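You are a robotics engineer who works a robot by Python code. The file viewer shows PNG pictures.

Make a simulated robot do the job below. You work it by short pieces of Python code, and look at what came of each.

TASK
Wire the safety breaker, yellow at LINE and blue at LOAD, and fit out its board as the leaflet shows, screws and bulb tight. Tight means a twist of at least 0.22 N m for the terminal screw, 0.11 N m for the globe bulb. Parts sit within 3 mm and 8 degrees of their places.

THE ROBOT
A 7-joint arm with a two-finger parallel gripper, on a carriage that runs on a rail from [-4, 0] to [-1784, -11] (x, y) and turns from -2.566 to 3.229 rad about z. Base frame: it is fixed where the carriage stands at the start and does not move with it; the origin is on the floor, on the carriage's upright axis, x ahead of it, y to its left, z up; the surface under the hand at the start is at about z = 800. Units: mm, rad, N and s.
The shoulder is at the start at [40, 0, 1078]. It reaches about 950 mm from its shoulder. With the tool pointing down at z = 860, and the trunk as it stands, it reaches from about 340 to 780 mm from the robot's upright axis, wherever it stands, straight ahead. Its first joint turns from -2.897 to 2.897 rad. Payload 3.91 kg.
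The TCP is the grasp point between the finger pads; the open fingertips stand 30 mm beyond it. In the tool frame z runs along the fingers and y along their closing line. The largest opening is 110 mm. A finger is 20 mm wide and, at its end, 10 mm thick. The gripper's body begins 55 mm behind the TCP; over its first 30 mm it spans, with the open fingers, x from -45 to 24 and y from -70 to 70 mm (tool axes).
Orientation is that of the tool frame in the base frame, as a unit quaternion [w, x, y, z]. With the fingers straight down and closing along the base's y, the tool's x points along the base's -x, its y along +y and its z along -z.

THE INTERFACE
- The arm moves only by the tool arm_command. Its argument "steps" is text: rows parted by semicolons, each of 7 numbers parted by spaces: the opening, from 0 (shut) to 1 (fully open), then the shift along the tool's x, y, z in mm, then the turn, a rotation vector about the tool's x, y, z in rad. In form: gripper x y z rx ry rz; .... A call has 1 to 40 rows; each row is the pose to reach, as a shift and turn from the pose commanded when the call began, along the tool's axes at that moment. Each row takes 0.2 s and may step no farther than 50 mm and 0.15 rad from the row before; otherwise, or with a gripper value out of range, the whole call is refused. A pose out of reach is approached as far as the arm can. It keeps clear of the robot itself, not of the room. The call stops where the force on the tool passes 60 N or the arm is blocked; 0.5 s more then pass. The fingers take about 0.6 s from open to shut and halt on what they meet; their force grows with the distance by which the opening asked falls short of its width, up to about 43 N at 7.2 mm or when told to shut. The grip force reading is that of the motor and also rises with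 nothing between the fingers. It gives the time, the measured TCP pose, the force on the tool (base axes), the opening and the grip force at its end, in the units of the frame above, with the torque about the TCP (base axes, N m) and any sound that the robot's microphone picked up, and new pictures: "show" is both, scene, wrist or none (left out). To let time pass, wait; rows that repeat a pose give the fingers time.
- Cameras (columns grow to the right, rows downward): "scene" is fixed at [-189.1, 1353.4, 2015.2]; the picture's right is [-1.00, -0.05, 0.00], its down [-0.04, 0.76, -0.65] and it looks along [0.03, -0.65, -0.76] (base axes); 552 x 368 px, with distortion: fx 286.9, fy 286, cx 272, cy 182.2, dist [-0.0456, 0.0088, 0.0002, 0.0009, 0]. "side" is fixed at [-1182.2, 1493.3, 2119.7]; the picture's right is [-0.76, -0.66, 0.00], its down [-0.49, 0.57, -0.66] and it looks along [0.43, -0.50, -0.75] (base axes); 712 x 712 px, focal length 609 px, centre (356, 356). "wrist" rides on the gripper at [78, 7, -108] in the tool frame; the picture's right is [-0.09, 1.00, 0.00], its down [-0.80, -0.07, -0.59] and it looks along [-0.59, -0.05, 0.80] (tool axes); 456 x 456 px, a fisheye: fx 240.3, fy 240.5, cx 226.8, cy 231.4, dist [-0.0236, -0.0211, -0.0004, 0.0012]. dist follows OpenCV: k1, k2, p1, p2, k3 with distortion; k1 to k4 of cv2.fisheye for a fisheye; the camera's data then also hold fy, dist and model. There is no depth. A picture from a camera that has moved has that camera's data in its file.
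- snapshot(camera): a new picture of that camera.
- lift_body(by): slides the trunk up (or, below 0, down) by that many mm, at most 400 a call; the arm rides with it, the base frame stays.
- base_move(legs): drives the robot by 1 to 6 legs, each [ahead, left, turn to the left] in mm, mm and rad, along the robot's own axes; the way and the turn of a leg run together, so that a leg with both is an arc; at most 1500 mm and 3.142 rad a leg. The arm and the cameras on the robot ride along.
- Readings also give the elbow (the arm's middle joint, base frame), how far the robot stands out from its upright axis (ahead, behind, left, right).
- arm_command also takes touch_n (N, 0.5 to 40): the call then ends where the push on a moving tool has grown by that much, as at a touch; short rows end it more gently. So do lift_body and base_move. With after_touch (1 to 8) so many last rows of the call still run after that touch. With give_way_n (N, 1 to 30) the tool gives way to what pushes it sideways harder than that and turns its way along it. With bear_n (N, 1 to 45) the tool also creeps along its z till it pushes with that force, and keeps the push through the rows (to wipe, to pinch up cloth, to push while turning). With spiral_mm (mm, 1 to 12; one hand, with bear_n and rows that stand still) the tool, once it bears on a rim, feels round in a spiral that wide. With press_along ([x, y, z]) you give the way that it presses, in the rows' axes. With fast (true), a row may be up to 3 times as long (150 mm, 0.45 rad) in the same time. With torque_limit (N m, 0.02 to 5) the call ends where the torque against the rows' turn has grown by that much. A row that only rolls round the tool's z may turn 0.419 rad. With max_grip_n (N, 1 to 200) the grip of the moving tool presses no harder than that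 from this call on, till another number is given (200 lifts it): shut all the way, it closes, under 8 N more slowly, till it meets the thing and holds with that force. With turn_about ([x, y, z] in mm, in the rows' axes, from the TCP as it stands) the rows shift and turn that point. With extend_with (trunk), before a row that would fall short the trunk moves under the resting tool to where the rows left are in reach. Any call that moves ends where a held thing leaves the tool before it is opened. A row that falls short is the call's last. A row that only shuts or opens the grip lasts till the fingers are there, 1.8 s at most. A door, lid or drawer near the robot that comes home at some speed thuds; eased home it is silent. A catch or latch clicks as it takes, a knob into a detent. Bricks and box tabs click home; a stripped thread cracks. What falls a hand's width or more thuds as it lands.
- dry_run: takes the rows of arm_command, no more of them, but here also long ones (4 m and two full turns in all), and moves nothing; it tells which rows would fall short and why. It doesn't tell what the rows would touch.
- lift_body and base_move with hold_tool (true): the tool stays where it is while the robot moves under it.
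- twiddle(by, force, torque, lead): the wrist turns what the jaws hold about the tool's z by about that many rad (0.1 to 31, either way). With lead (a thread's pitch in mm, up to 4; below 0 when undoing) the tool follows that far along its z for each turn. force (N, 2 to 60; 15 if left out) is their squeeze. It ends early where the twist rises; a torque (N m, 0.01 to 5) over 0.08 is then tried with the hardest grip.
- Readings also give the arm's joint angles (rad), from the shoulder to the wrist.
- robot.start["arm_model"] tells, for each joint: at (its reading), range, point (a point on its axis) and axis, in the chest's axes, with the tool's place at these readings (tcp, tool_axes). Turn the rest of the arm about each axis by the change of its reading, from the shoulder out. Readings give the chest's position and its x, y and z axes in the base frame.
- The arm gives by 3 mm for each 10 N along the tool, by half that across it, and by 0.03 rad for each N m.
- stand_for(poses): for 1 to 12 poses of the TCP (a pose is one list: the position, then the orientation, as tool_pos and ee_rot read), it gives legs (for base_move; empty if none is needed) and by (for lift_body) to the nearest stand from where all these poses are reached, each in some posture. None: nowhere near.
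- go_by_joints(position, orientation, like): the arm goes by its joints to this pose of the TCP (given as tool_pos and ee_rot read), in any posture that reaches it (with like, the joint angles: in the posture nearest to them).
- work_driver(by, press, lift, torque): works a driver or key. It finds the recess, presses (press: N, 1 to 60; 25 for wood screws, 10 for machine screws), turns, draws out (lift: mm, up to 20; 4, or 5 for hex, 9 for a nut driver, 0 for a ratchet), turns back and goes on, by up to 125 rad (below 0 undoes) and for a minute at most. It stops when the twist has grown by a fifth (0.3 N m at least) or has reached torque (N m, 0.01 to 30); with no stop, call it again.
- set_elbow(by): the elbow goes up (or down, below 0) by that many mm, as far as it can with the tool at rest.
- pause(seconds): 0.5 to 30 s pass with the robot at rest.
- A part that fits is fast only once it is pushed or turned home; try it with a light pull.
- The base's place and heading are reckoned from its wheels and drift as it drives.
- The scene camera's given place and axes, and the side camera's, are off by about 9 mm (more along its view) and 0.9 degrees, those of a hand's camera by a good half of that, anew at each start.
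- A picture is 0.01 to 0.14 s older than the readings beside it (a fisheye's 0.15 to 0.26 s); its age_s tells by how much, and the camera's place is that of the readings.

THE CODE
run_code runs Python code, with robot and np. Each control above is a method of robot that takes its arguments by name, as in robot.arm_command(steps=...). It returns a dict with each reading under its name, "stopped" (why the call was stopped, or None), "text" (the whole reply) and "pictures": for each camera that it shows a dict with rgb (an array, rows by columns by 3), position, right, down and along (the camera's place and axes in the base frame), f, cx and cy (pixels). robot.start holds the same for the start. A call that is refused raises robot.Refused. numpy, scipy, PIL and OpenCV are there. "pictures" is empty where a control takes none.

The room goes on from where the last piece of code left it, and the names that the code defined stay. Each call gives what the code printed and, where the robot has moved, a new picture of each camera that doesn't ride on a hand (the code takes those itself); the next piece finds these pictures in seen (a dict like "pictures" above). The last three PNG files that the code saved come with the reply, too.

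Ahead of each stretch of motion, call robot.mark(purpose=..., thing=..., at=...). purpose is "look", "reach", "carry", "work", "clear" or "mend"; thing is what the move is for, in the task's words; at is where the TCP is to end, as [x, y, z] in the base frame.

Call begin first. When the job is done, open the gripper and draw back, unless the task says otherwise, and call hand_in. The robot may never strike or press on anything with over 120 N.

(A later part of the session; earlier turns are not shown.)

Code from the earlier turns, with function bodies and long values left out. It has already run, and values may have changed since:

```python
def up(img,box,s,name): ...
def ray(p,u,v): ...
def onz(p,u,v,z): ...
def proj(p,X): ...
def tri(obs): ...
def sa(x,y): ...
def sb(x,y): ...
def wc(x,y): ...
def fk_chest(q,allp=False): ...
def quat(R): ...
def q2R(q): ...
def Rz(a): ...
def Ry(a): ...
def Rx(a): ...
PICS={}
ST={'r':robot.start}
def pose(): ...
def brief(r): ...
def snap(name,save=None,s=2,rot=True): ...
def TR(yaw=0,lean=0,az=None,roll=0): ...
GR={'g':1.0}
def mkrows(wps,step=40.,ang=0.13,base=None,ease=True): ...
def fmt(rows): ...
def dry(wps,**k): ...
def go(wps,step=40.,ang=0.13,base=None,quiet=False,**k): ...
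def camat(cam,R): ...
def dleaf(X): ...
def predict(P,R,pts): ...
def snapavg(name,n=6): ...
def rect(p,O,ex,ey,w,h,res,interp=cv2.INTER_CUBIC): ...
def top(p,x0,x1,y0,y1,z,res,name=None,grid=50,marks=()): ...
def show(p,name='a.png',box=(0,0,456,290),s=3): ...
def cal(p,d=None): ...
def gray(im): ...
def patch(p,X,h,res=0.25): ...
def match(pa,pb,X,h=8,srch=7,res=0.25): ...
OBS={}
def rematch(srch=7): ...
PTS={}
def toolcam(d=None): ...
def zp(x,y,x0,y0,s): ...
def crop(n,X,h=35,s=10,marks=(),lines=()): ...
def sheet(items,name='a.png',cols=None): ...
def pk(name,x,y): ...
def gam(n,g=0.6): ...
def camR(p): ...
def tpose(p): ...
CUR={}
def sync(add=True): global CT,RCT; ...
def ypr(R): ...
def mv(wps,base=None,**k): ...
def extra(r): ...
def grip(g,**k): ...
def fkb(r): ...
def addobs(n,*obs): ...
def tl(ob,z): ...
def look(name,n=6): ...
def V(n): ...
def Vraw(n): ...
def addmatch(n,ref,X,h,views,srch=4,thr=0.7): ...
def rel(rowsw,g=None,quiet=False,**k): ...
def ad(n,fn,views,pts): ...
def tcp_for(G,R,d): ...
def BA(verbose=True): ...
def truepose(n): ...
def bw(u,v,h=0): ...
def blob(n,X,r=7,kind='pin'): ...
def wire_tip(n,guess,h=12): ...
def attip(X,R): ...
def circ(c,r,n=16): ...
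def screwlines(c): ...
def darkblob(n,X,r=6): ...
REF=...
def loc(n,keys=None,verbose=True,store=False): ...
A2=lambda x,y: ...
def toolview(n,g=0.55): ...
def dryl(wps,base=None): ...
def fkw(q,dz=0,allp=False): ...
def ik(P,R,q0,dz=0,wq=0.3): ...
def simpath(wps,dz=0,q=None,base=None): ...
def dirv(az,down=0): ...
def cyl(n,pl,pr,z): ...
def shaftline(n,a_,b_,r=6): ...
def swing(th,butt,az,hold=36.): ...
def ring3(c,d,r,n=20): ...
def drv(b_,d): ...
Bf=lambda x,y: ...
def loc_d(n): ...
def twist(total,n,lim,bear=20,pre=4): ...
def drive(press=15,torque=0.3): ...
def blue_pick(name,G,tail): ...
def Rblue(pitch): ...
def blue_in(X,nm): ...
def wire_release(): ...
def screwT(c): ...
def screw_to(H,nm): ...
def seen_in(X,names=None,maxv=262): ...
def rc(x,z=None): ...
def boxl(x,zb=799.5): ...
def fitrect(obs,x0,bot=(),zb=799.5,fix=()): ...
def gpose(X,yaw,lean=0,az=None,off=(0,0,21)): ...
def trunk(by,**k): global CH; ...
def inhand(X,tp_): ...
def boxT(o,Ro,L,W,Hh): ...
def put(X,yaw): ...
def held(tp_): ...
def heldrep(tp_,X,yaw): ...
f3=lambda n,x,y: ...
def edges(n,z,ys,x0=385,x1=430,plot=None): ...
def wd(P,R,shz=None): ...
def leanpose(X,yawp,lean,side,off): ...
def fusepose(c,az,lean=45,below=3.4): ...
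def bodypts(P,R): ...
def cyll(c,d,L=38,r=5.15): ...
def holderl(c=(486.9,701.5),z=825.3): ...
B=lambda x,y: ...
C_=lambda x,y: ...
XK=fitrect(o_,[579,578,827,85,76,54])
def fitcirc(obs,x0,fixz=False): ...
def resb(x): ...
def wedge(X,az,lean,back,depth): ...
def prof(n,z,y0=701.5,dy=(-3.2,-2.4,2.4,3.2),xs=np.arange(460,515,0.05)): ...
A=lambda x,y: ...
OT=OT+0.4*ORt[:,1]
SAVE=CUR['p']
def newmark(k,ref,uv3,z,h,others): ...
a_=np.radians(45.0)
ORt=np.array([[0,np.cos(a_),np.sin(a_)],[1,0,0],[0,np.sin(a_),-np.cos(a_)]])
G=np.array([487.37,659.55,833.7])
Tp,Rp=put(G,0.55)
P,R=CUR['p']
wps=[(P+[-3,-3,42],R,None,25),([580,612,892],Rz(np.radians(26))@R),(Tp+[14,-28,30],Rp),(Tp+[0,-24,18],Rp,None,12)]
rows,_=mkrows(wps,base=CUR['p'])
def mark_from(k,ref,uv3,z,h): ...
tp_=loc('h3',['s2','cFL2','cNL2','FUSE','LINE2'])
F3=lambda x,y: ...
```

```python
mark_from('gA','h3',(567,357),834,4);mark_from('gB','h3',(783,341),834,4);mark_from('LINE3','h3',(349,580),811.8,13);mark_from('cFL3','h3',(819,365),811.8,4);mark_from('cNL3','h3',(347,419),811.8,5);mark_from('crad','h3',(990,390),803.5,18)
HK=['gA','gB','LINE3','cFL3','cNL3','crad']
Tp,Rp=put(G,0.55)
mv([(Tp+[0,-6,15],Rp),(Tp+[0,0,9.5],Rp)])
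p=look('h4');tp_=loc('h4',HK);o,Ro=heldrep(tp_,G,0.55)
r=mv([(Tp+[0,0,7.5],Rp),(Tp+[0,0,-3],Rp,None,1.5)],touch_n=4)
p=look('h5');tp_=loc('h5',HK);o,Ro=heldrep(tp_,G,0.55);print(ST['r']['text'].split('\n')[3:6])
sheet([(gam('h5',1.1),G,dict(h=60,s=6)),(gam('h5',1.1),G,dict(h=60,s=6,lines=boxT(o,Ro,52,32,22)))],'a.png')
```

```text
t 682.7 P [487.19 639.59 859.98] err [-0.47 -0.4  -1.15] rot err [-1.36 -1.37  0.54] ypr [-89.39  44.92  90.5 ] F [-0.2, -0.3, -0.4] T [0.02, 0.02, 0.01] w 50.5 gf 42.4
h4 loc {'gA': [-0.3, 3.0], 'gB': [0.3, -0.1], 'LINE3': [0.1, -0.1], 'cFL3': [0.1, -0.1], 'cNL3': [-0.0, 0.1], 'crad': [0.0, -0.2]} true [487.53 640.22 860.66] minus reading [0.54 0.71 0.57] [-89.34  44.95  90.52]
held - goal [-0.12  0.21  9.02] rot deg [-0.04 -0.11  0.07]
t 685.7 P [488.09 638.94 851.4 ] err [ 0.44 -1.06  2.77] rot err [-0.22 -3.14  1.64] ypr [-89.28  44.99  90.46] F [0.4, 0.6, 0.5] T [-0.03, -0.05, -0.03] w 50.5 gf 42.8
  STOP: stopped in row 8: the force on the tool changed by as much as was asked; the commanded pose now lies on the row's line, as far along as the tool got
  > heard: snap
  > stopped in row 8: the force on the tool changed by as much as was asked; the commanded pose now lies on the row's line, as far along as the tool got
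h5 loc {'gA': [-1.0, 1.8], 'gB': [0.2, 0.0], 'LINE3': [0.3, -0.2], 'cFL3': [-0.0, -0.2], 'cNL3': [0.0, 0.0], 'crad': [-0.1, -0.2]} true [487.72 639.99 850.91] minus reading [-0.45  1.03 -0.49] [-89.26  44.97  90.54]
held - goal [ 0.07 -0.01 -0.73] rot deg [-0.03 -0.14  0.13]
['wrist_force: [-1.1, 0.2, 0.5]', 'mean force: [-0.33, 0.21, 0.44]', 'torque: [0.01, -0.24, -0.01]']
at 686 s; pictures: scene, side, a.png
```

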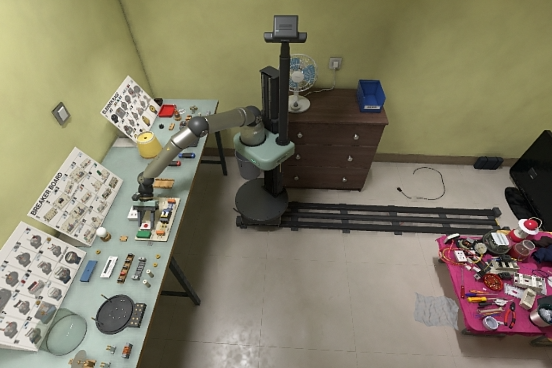

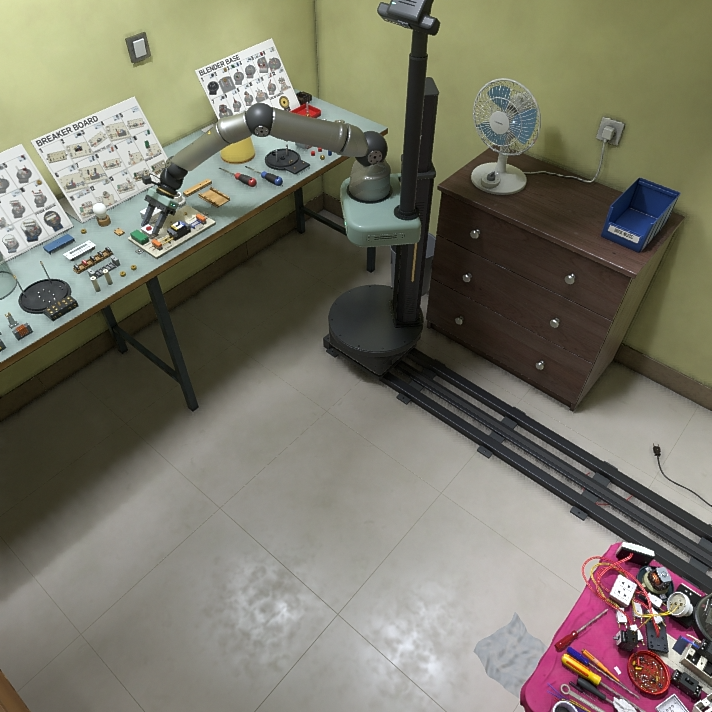

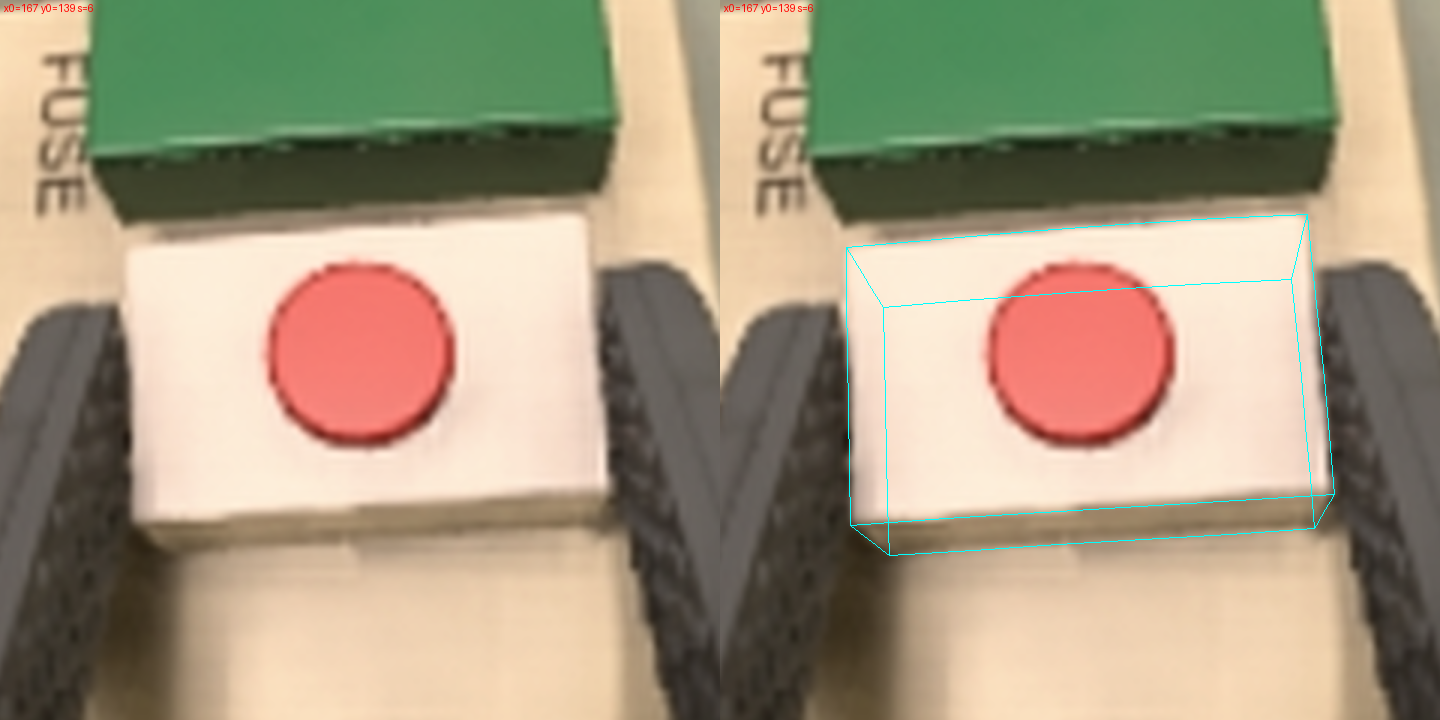

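```python
robot.mark(purpose='clear',thing='light switch',at=(CUR['p'][0]+[0,-8,36]).tolist())
grip(0.55)
P,R=CUR['p']
mv([(P+[0,-2,16],R,0.57,16),(P+[4,-12,36],R,0.58)])
p=snapavg('h6',3)
XK[2]=828.0
Tk,Rk=leanpose(XK,XK[3]-90,20,1,(0,-13));GK=np.array([487.65,593.55,840.2]);Tq,Rq=leanpose(GK,0.55,20,1,(0,-13))
print(wd(Tk,Rk),wd(Tq,Rq),bodypts(Tk,Rk)[[0,2]],bodypts(Tq,Rq)[[0,2]])
wps=[([545,590,895],TR(272,30,92),0.59),(Tk+[-3,0,36],Rk,0.59),(Tk+[0,0,20],Rk,0.59,16)]
dryl(wps+[(Tk,Rk),(Tk+[0,0,30],Rk),(Tq+[0,0,20],Rq),(Tq,Rq)])
robot.mark(purpose='reach',thing='socket',at=Tk.tolist())
mv(wps)
p=look('j1');tp_=loc('j1',['cFL3','gB','crad','s1','s2']);print(tp_[0]-Tk,ST['r']['joint angles'])
sheet([(gam('j1',1.1),XK[:3],dict(h=72,s=5)),(gam('j1',1.1),XK[:3],dict(h=72,s=5,lines=boxl(XK)))],'a.png');show(V('j1'),'b.png')
```

```text
t 686.8 P [486.94 639.54 851.36] ypr [-89.44  44.99  90.95] F [-0.5, 0.0, -0.4] T [0.02, 0.0, 0.01] w 60.7 gf 0.1
  > mean force: [-0.8, -0.26, -0.23]
t 688.2 P [491.66 627.77 887.76] err [0.72 0.23 0.4 ] rot err [ 0.23 -0.91  0.03] ypr [-89.42  45.    90.9 ] F [0.1, 0.1, -0.2] T [-0.04, -0.02, 0.01] w 63.8 gf 0.2
(np.float64(727.3504471080284), np.float64(1035.8277658846885)) (np.float64(668.9395173513607), np.float64(1048.0277658846885)) [[513.24 501.87 879.48]
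 [652.98 510.33 879.48]] [[418.34 521.52 891.68]
 [558.33 522.87 891.68]]
8 rows: every row is in reach
t 689.9 P [578.81 567.05 862.4 ] err [-0.61 -0.04 -0.79] rot err [-1.24 -0.67 -2.08] ypr [-86.65  19.93  93.25] F [-0.1, 0.6, -0.1] T [0.0, 0.02, 0.02] w 63.8 gf 0.1
j1 loc {'cFL3': [0.0, 0.2], 'gB': [-2.6, -0.2], 'crad': [1.9, 0.0], 's1': [-0.0, -0.1], 's2': [0.1, 0.1]} true [579.26 566.17 863.  ] minus reading [ 0.52 -1.06  0.52] [-86.65  19.96  93.17]
[-0.16 -0.92 19.81] [-0.049, 1.295, -0.667, 0.642, -2.147, -1.199, -1.234]
at 690 s; pictures: scene, side, a.png, b.png
```

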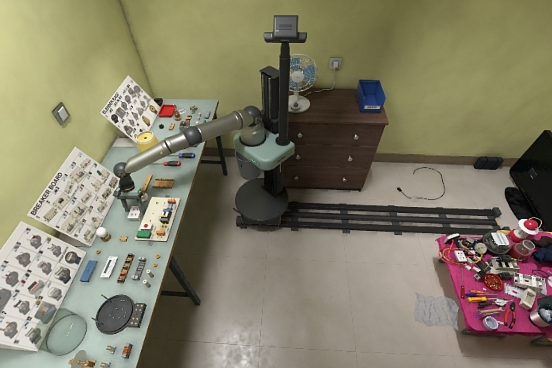

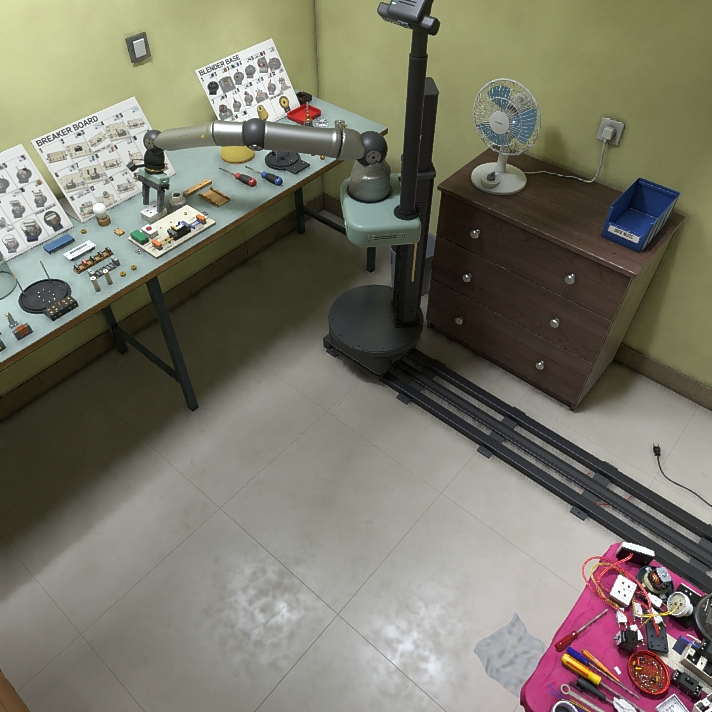

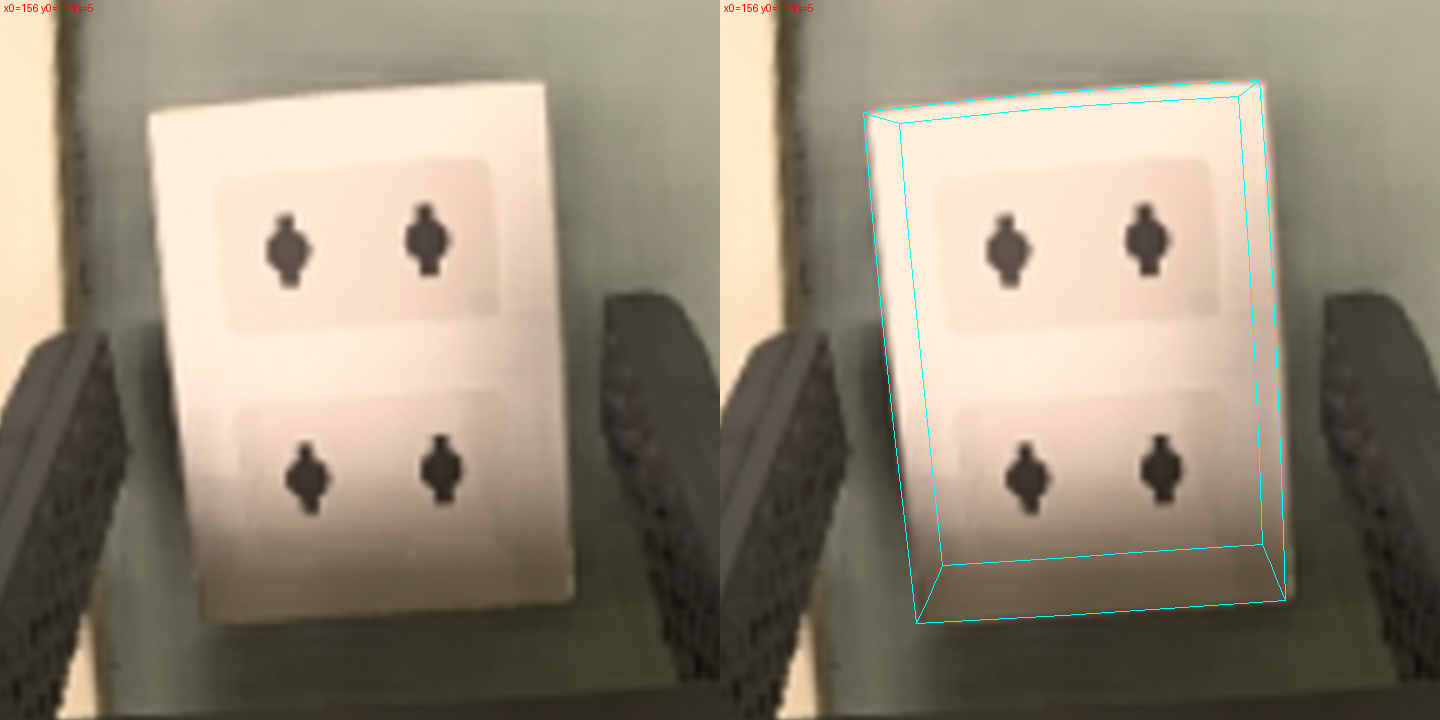

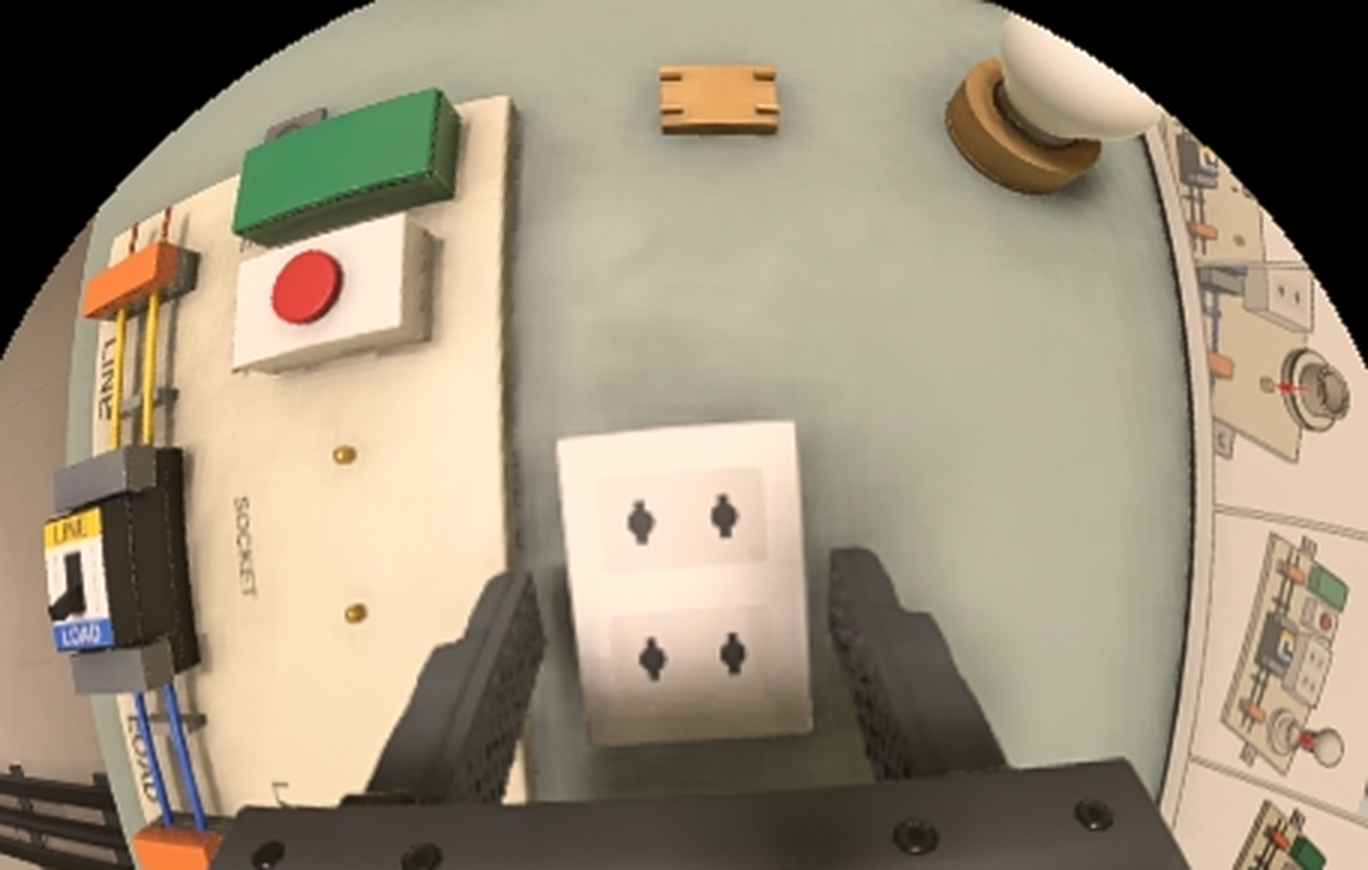

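```python
tp_=loc('j1',['cFL2','s1','s2','SOCK','LINE2'])
A=lambda x,y:pk('a.png',x,y)
XKc=fitrect([(V('j1'),*A(*q)[1:]) for q in[(148,113),(544,80),(574,600),(203,624)]],XK,fix=(2,))
Tk,Rk=leanpose(XKc,XKc[3]-90,20,1,(0,-13))
mv([(Tk+[0,0,6],Rk),(Tk,Rk,None,6)])
grip(0.41)
p=look('j2');tp_=loc('j2',['cFL2','s1','s2','SOCK','LINE2']);Pt,Rt=tp_
OT,ORt=inhand(XKc,tp_);print(OT,ORt)
OT[1]=0
sheet([(toolview('j2',1.0),OT,dict(h=72,s=5)),(toolview('j2',1.0),OT,dict(h=72,s=5,lines=boxT(OT,ORt,74.4,54.4,28.5)))],'a.png')
mark_from('LIGHT','c8',(826,152),811.8,12)
```

```text
j1 loc {'cFL2': [0.3, -0.1], 's1': [-0.1, -0.1], 's2': [-0.1, 0.1], 'SOCK': [0.0, 0.1]} true [579.31 566.15 862.9 ] minus reading [ 0.58 -1.08  0.42] [-86.66  19.95  93.18]
[579.73 577.34 828.    93.74  74.42  54.56] rms px 0.14138032130930678 max 0.245430006717811
t 691.2 P [579.88 567.53 842.02] err [-0.52  0.43 -1.17] rot err [-1.82 -1.98  1.3 ] ypr [-86.16  19.89  93.52] F [0.7, -0.6, 0.1] T [0.01, 0.0, -0.02] w 63.8 gf 0.1
t 691.7 P [579.87 567.46 841.91] ypr [-86.16  19.9   93.54] F [-0.3, -0.5, -0.4] T [0.0, -0.01, 0.01] w 53.4 gf 39.3
  > mean force: [0.4, 0.24, 0.21]
j2 loc {'cFL2': [0.2, -0.1], 's1': [-0.1, -0.0], 's2': [-0.1, 0.1], 'SOCK': [0.0, 0.1]} true [580.53 567.31 842.46] minus reading [ 0.68 -0.15  0.56] [-86.17  19.9   93.53]
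[ 4.53 -0.17 17.02] [[ 0.94  0.    0.34]
 [ 0.   -1.    0.  ]
 [ 0.34 -0.   -0.94]]
at 692 s; pictures: scene, side, a.png
```

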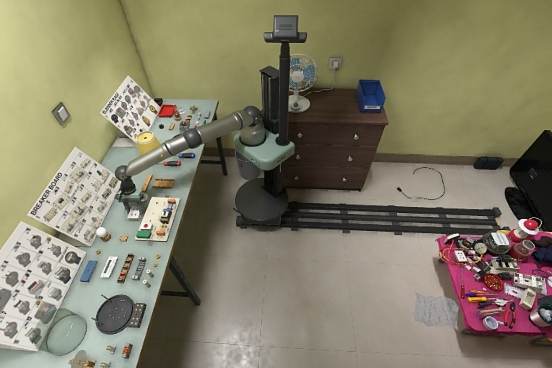

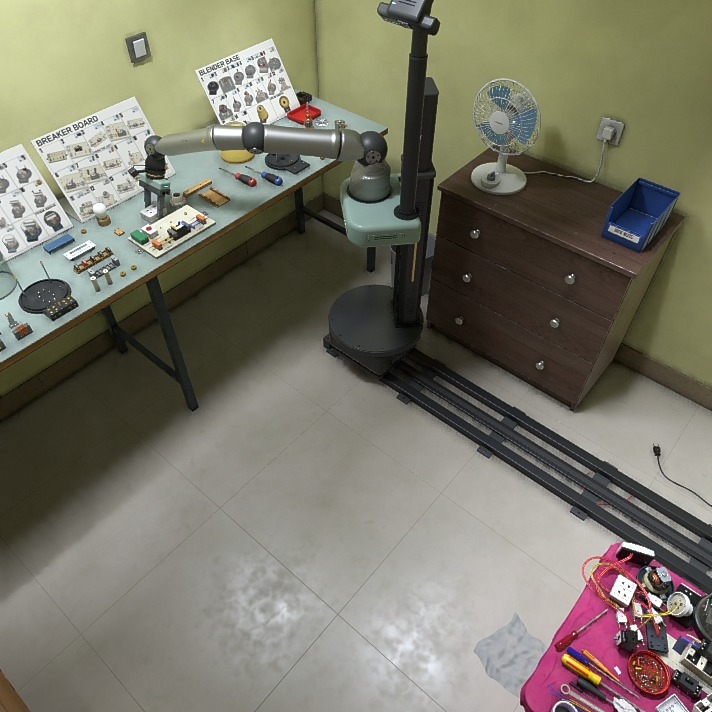

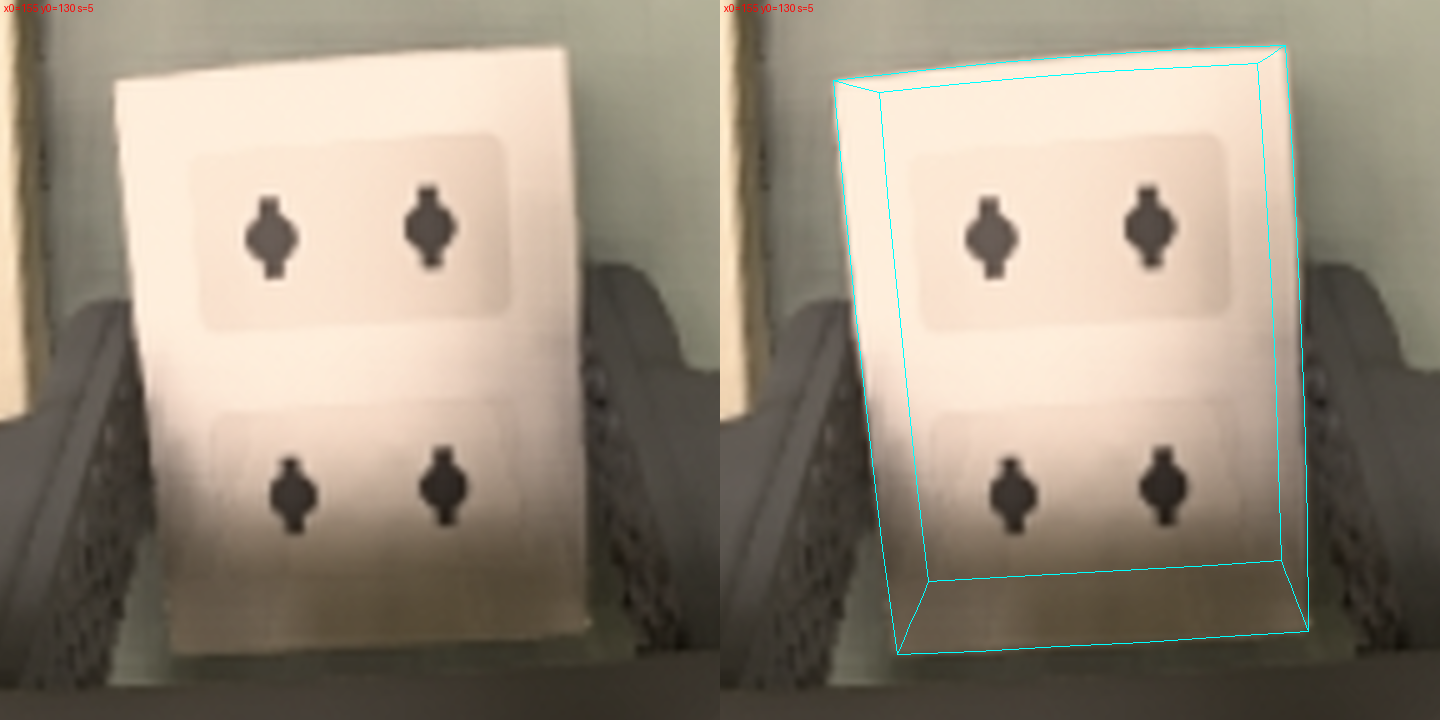

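```python
a_=np.radians(19.9);ORt=np.array([[np.cos(a_),0,np.sin(a_)],[0,-1,0],[np.sin(a_),0,-np.cos(a_)]])
G=GK.copy();Tp,Rp=put(G,90.55);print(Tp,ypr(Rp))
P,R=CUR['p']
wps=[(P+[0,0,24],R,None,24),(P+[-22,2,34],R),(Tp+[14,-3,21],Rp),(Tp+[0,0,10],Rp,None,10)]
robot.mark(purpose='carry',thing='socket',at=Tp.tolist())
mv(wps)
JK=['cFL2','cNL2','LINE2','LIGHT','gB']
p=look('j3');tp_=loc('j3',JK);o,Ro=heldrep(tp_,G,90.55);print(ST['r']['joint angles'])
sheet([(gam('j3',1.0),[487,640,834],dict(h=72,s=5)),(gam('j3',1.0),[487,640,834],dict(h=72,s=5,lines=boxT(o,Ro,74.4,54.4,28.5)+boxl([487.37,659.55,833.5,0.55,52,32],811.7)[:1]+boxl([487.15,701.45,834,0.55,61.3,29.2],811.7)[:1]))],'a.png');show(V('j3'),'b.png')
```

```text
[487.75 583.49 854.66] [-89.45  19.9   90.55]
t 693.8 P [487.57 584.6  863.45] err [-0.17  1.11 -1.21] rot err [-0.46  0.65 -2.78] ypr [-89.62  19.87  90.49] F [-0.1, -0.2, -1.4] T [-0.01, -0.01, 0.0] w 53.4 gf 40.5
j3 loc {'cFL2': [0.1, -0.2], 'cNL2': [-0.3, -0.2], 'LINE2': [-0.0, -0.0], 'LIGHT': [0.0, 0.1], 'gB': [-0.0, 0.2]} true [486.9  584.3  864.74] minus reading [-1.03 -0.14  0.99] [-89.62  19.9   90.61]
held - goal [-0.84  0.81 10.07] rot deg [-0.    0.08 -0.16]
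[-0.297, 1.1, -0.672, 1.11, -2.115, -1.007, -1.283]
at 694 s; pictures: scene, side, a.png, b.png
```

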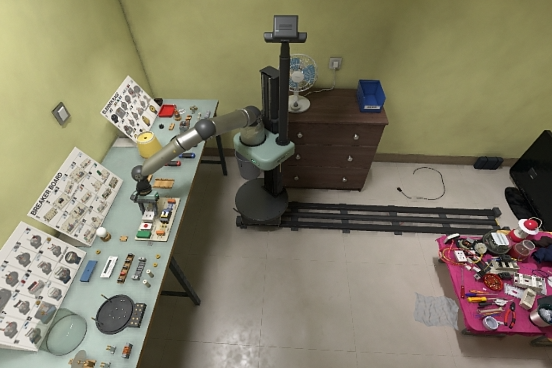

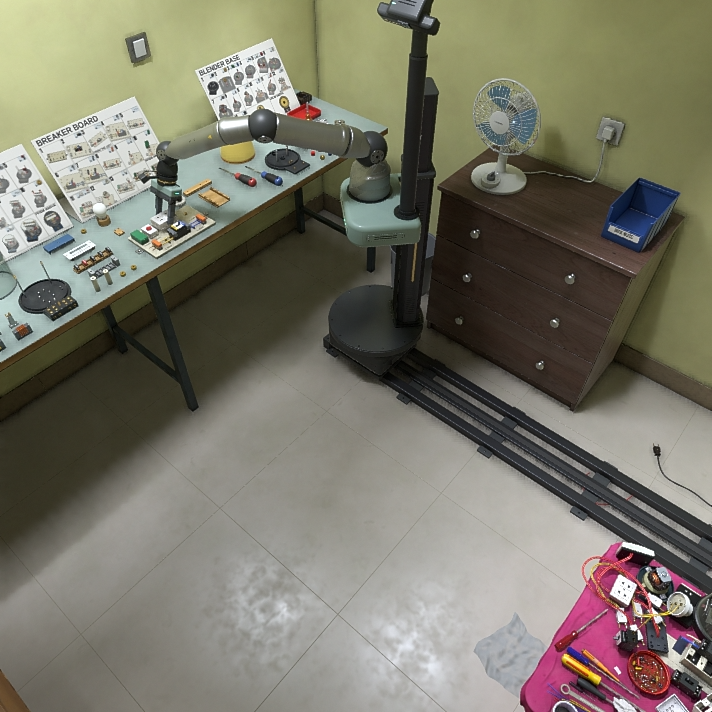

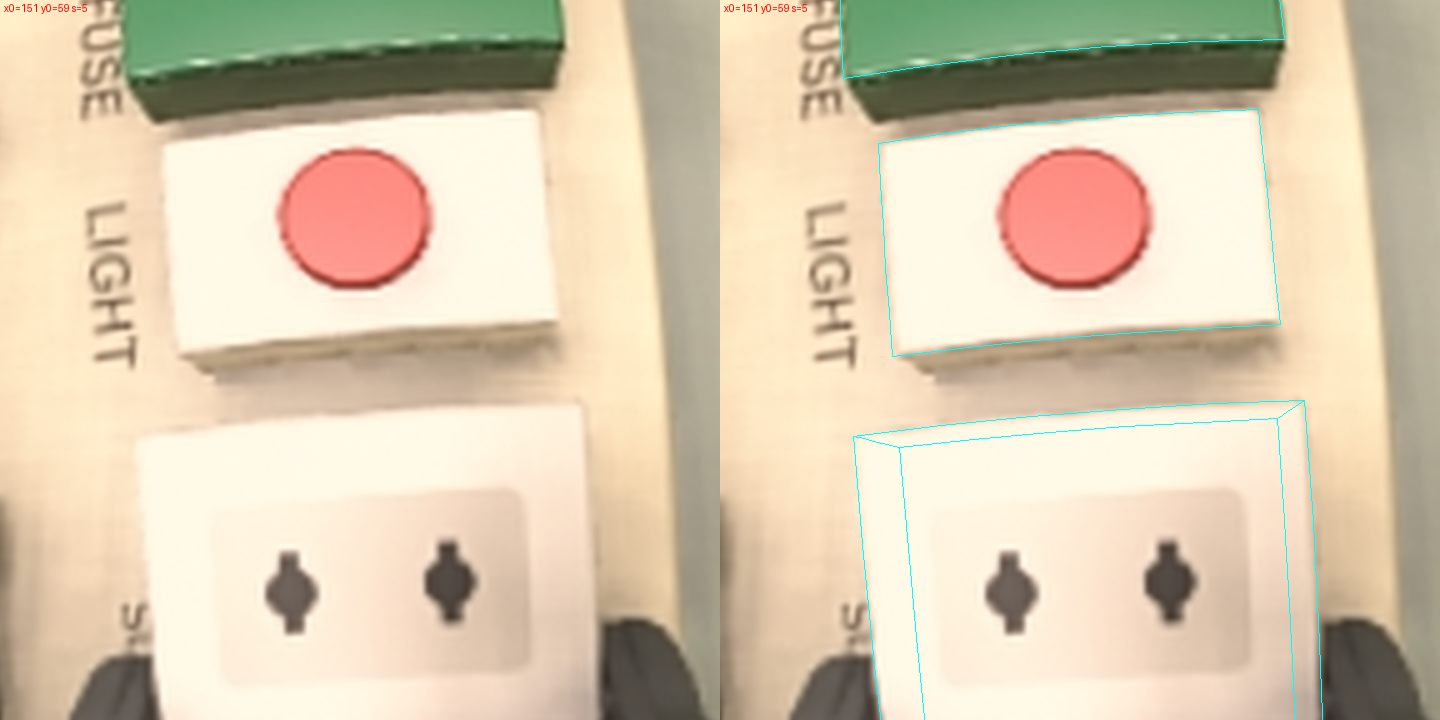

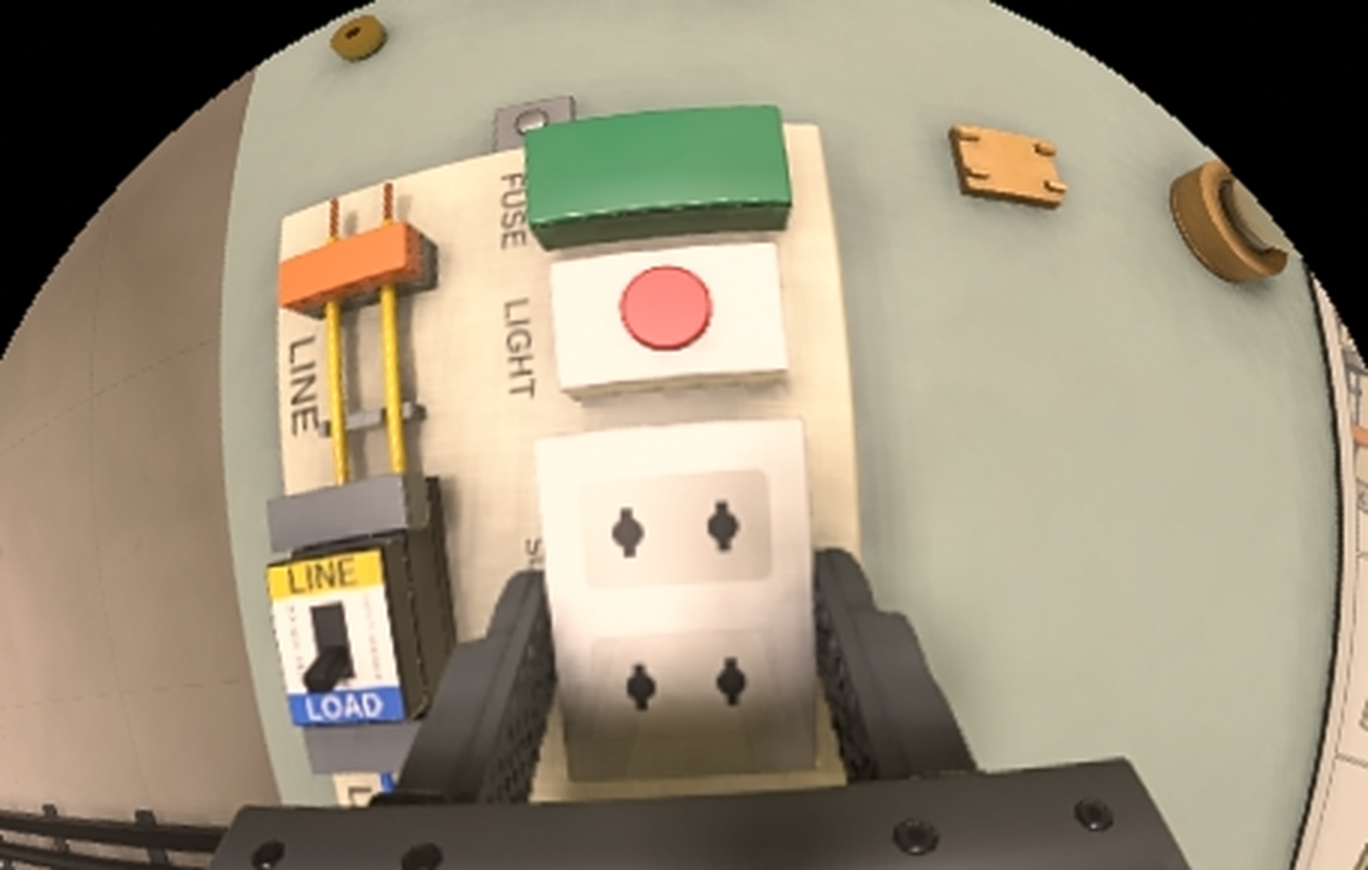

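```python
G=np.array([487.8,593.55,840.2]);Tp,Rp=put(G,90.55)
r=mv([(Tp+[0,0,8.5],Rp),(Tp+[0,0,7.3],Rp),(Tp+[0,0,-3.5],Rp,None,1.5)],touch_n=5)
p=look('j4');tp_=loc('j4',JK);o,Ro=heldrep(tp_,G,90.55);print(ST['r']['text'].split('\n')[3:6])
LP=np.array([488.5,505.7,816.])
vs=[n for n in PICS if n!='tmp']
sheet([(gam(n,1.0),LP,dict(h=15,s=16)) for n in('k3','v8','e11','f10','e1','f6')],'a.png',3)
```

```text
t 696.2 P [487.63 583.59 859.86] err [-0.27  0.1   8.7 ] rot err [ 4.99  1.14 -2.11] ypr [-89.58  20.19  90.6 ] F [0.5, 1.0, -0.5] T [-0.05, 0.04, -0.07] w 53.4 gf 40.3
  STOP: stopped in row 7: the force on the tool changed by as much as was asked; the commanded pose now lies on the row's line, as far along as the tool got
  > stopped in row 7: the force on the tool changed by as much as was asked; the commanded pose now lies on the row's line, as far along as the tool got
j4 loc {'cFL2': [0.1, -0.4], 'cNL2': [-0.2, -0.1], 'LINE2': [0.1, -0.0], 'LIGHT': [0.1, 0.1], 'gB': [-0.2, 0.2]} true [487.8  583.5  859.82] minus reading [ 0.18 -0.09 -0.04] [-89.57  20.19  90.59]
held - goal [-0.09  0.08  5.2 ] rot deg [ 0.29  0.06 -0.11]
['wrist_force: [-0.2, 0.4, 0.5]', 'mean force: [-0.21, 0.52, 0.19]', 'torque: [0.05, -0.02, 0.03]']
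at 697 s; pictures: scene, side, a.png
```

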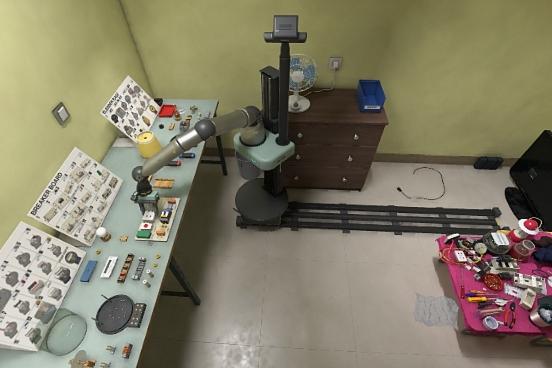

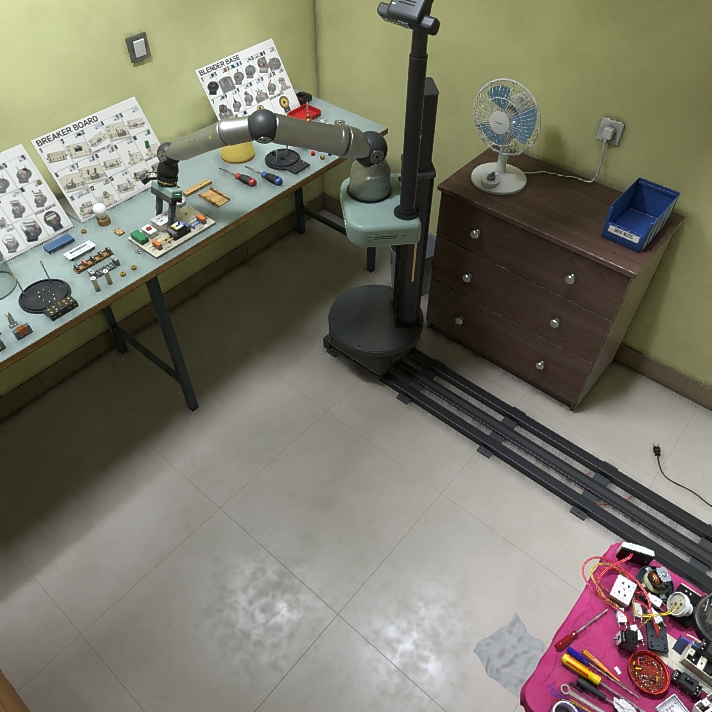

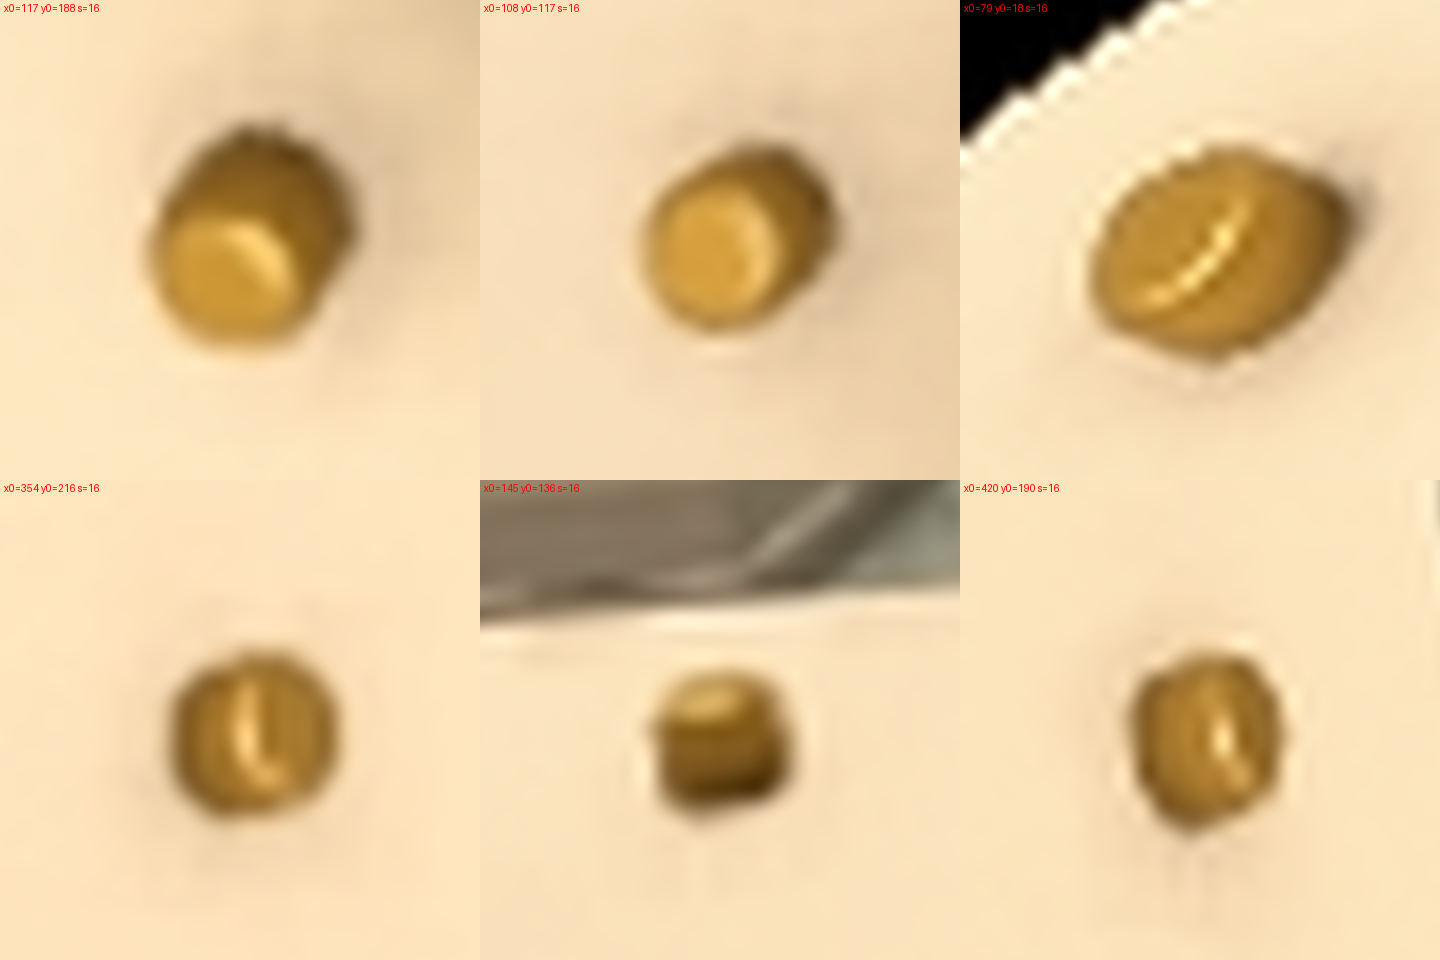

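```python
robot.mark(purpose='work',thing='socket',at=Tp.tolist())
r=rel([(0,0,-1.5),(0,0,-3),(0,0,-4),(0,0,-4),(0,0,-4),(0,0,-4)])
print(r['text'].split('\n')[3:6])
p=snapavg('j5');tp_=loc('j5',JK);o,Ro=heldrep(tp_,G,90.55)
sheet([(gam('j5',1.0),G,dict(h=72,s=5)),(gam('j5',1.0),G,dict(h=72,s=5,lines=boxT(o,Ro,74.4,54.4,28.5)))],'a.png')
```

```text
t 697.9 P [487.71 583.49 859.39] ypr [-89.5   20.15  90.77] F [-1.7, -0.1, 4.7] T [0.09, 0.02, 0.0] w 53.4 gf 39.9
  > mean force: [-2.1, 0.21, 5.29]
['wrist_force: [-1.7, -0.1, 4.7]', 'mean force: [-2.1, 0.21, 5.29]', 'torque: [0.09, 0.02, 0.0]']
j5 loc {'cFL2': [0.1, -0.4], 'cNL2': [-0.3, -0.1], 'LINE2': [0.1, -0.0], 'LIGHT': [0.2, 0.2], 'gB': [-0.2, 0.1]} true [488.12 583.57 859.61] minus reading [0.41 0.08 0.23] [-89.49  20.16  90.76]
held - goal [0.2  0.14 4.99] rot deg [ 0.26  0.09 -0.03]
at 698 s; pictures: scene, side, a.png
```

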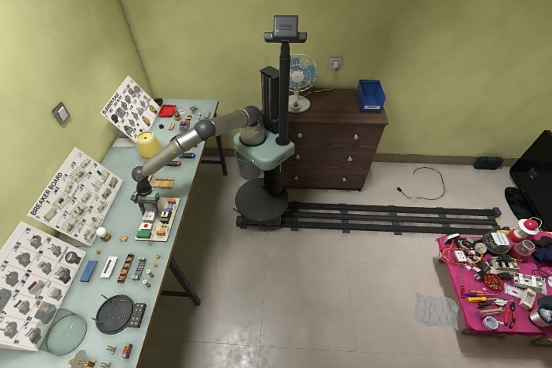

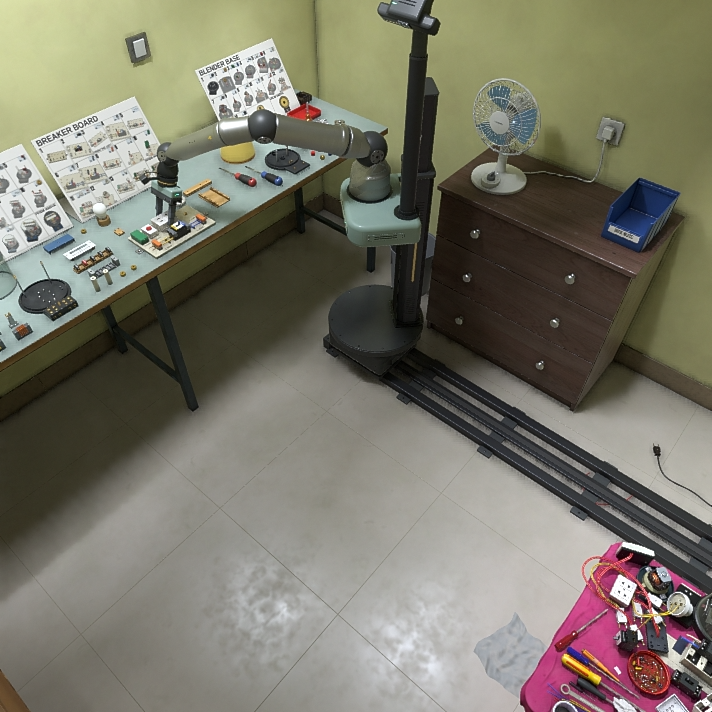

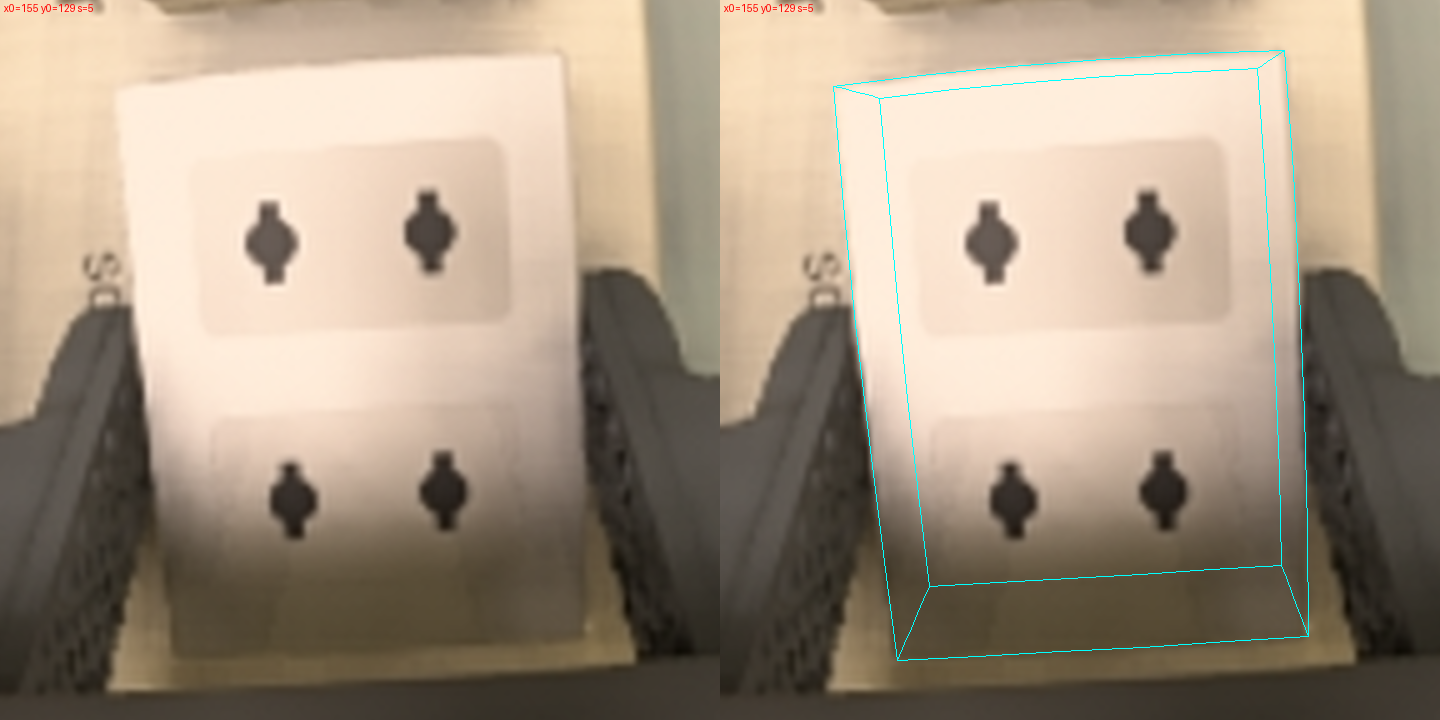

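```python
Rt=CUR['p'][1];dn=(Rt.T@np.array([0,0,-1.])).round(4).tolist();g=GR['g']
r=robot.arm_command(steps=fmt([[g,0,0,0,0,0,0]]*4),bear_n=10,spiral_mm=2.5,press_along=dn);ST['r']=r;print(r['text']);sync()
p=look('j6');tp_=loc('j6',JK);o,Ro=heldrep(tp_,G,90.55);print(ST['r']['text'].split('\n')[3:6])
sheet([(gam('j6',1.0),G,dict(h=72,s=5)),(gam('j6',1.0),G,dict(h=72,s=5,lines=boxT(o,Ro,74.4,54.4,28.5)))],'a.png')
```

```text
clock: 706.0
tool_pos: [488.2, 583.3, 856.1]
ee_rot: [-0.126, 0.692, 0.701, 0.112]
wrist_force: [-1.0, 0.2, 1.0]
mean force: [-2.04, -0.64, 6.74]
torque: [0.0, -0.02, 0.0]
gripper_width: 53.4
finger_force: 39.1
joint angles: [-0.279, 1.124, -0.665, 1.077, -2.117, -1.028, -1.281]
elbow: [203.3, 341.1, 1174.9]
joints allow a turn about the tool's z of: [4.363, -1.92]
the tool went since the first touch: [1.0, 0.6, -3.7]
trunk travel left (down, up): [-481.0, 109.0]
robot x, y, heading: [3.6, 1.1, 0.837]
stands out: [815.0, 1427.0, 1555.0, 232.0]
chest position: [0.3, 0.3, 1037.5]
chest axes: [[0.6676, 0.7445, 0.0], [-0.7445, 0.6676, -0.0001], [0.0, 0.0, 1.0]]
heard: snap
stopped in row 4: it sank and bears again, or is held from two sides; the commanded pose is now the measured one
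j6 loc {'cFL2': [0.2, -0.3], 'cNL2': [-0.2, -0.1], 'LINE2': [0.1, 0.0], 'LIGHT': [0.2, 0.1], 'gB': [-0.2, 0.1]} true [489.11 584.12 855.25] minus reading [ 0.6  -0.03  0.32] [-89.22  19.41  94.01]
held - goal [0.87 0.49 0.5 ] rot deg [-0.54  1.07  0.42]
['wrist_force: [-0.2, 0.2, -0.2]', 'mean force: [-0.11, 0.48, -0.34]', 'torque: [-0.05, -0.02, 0.03]']
at 706 s; pictures: scene, side, a.png
```

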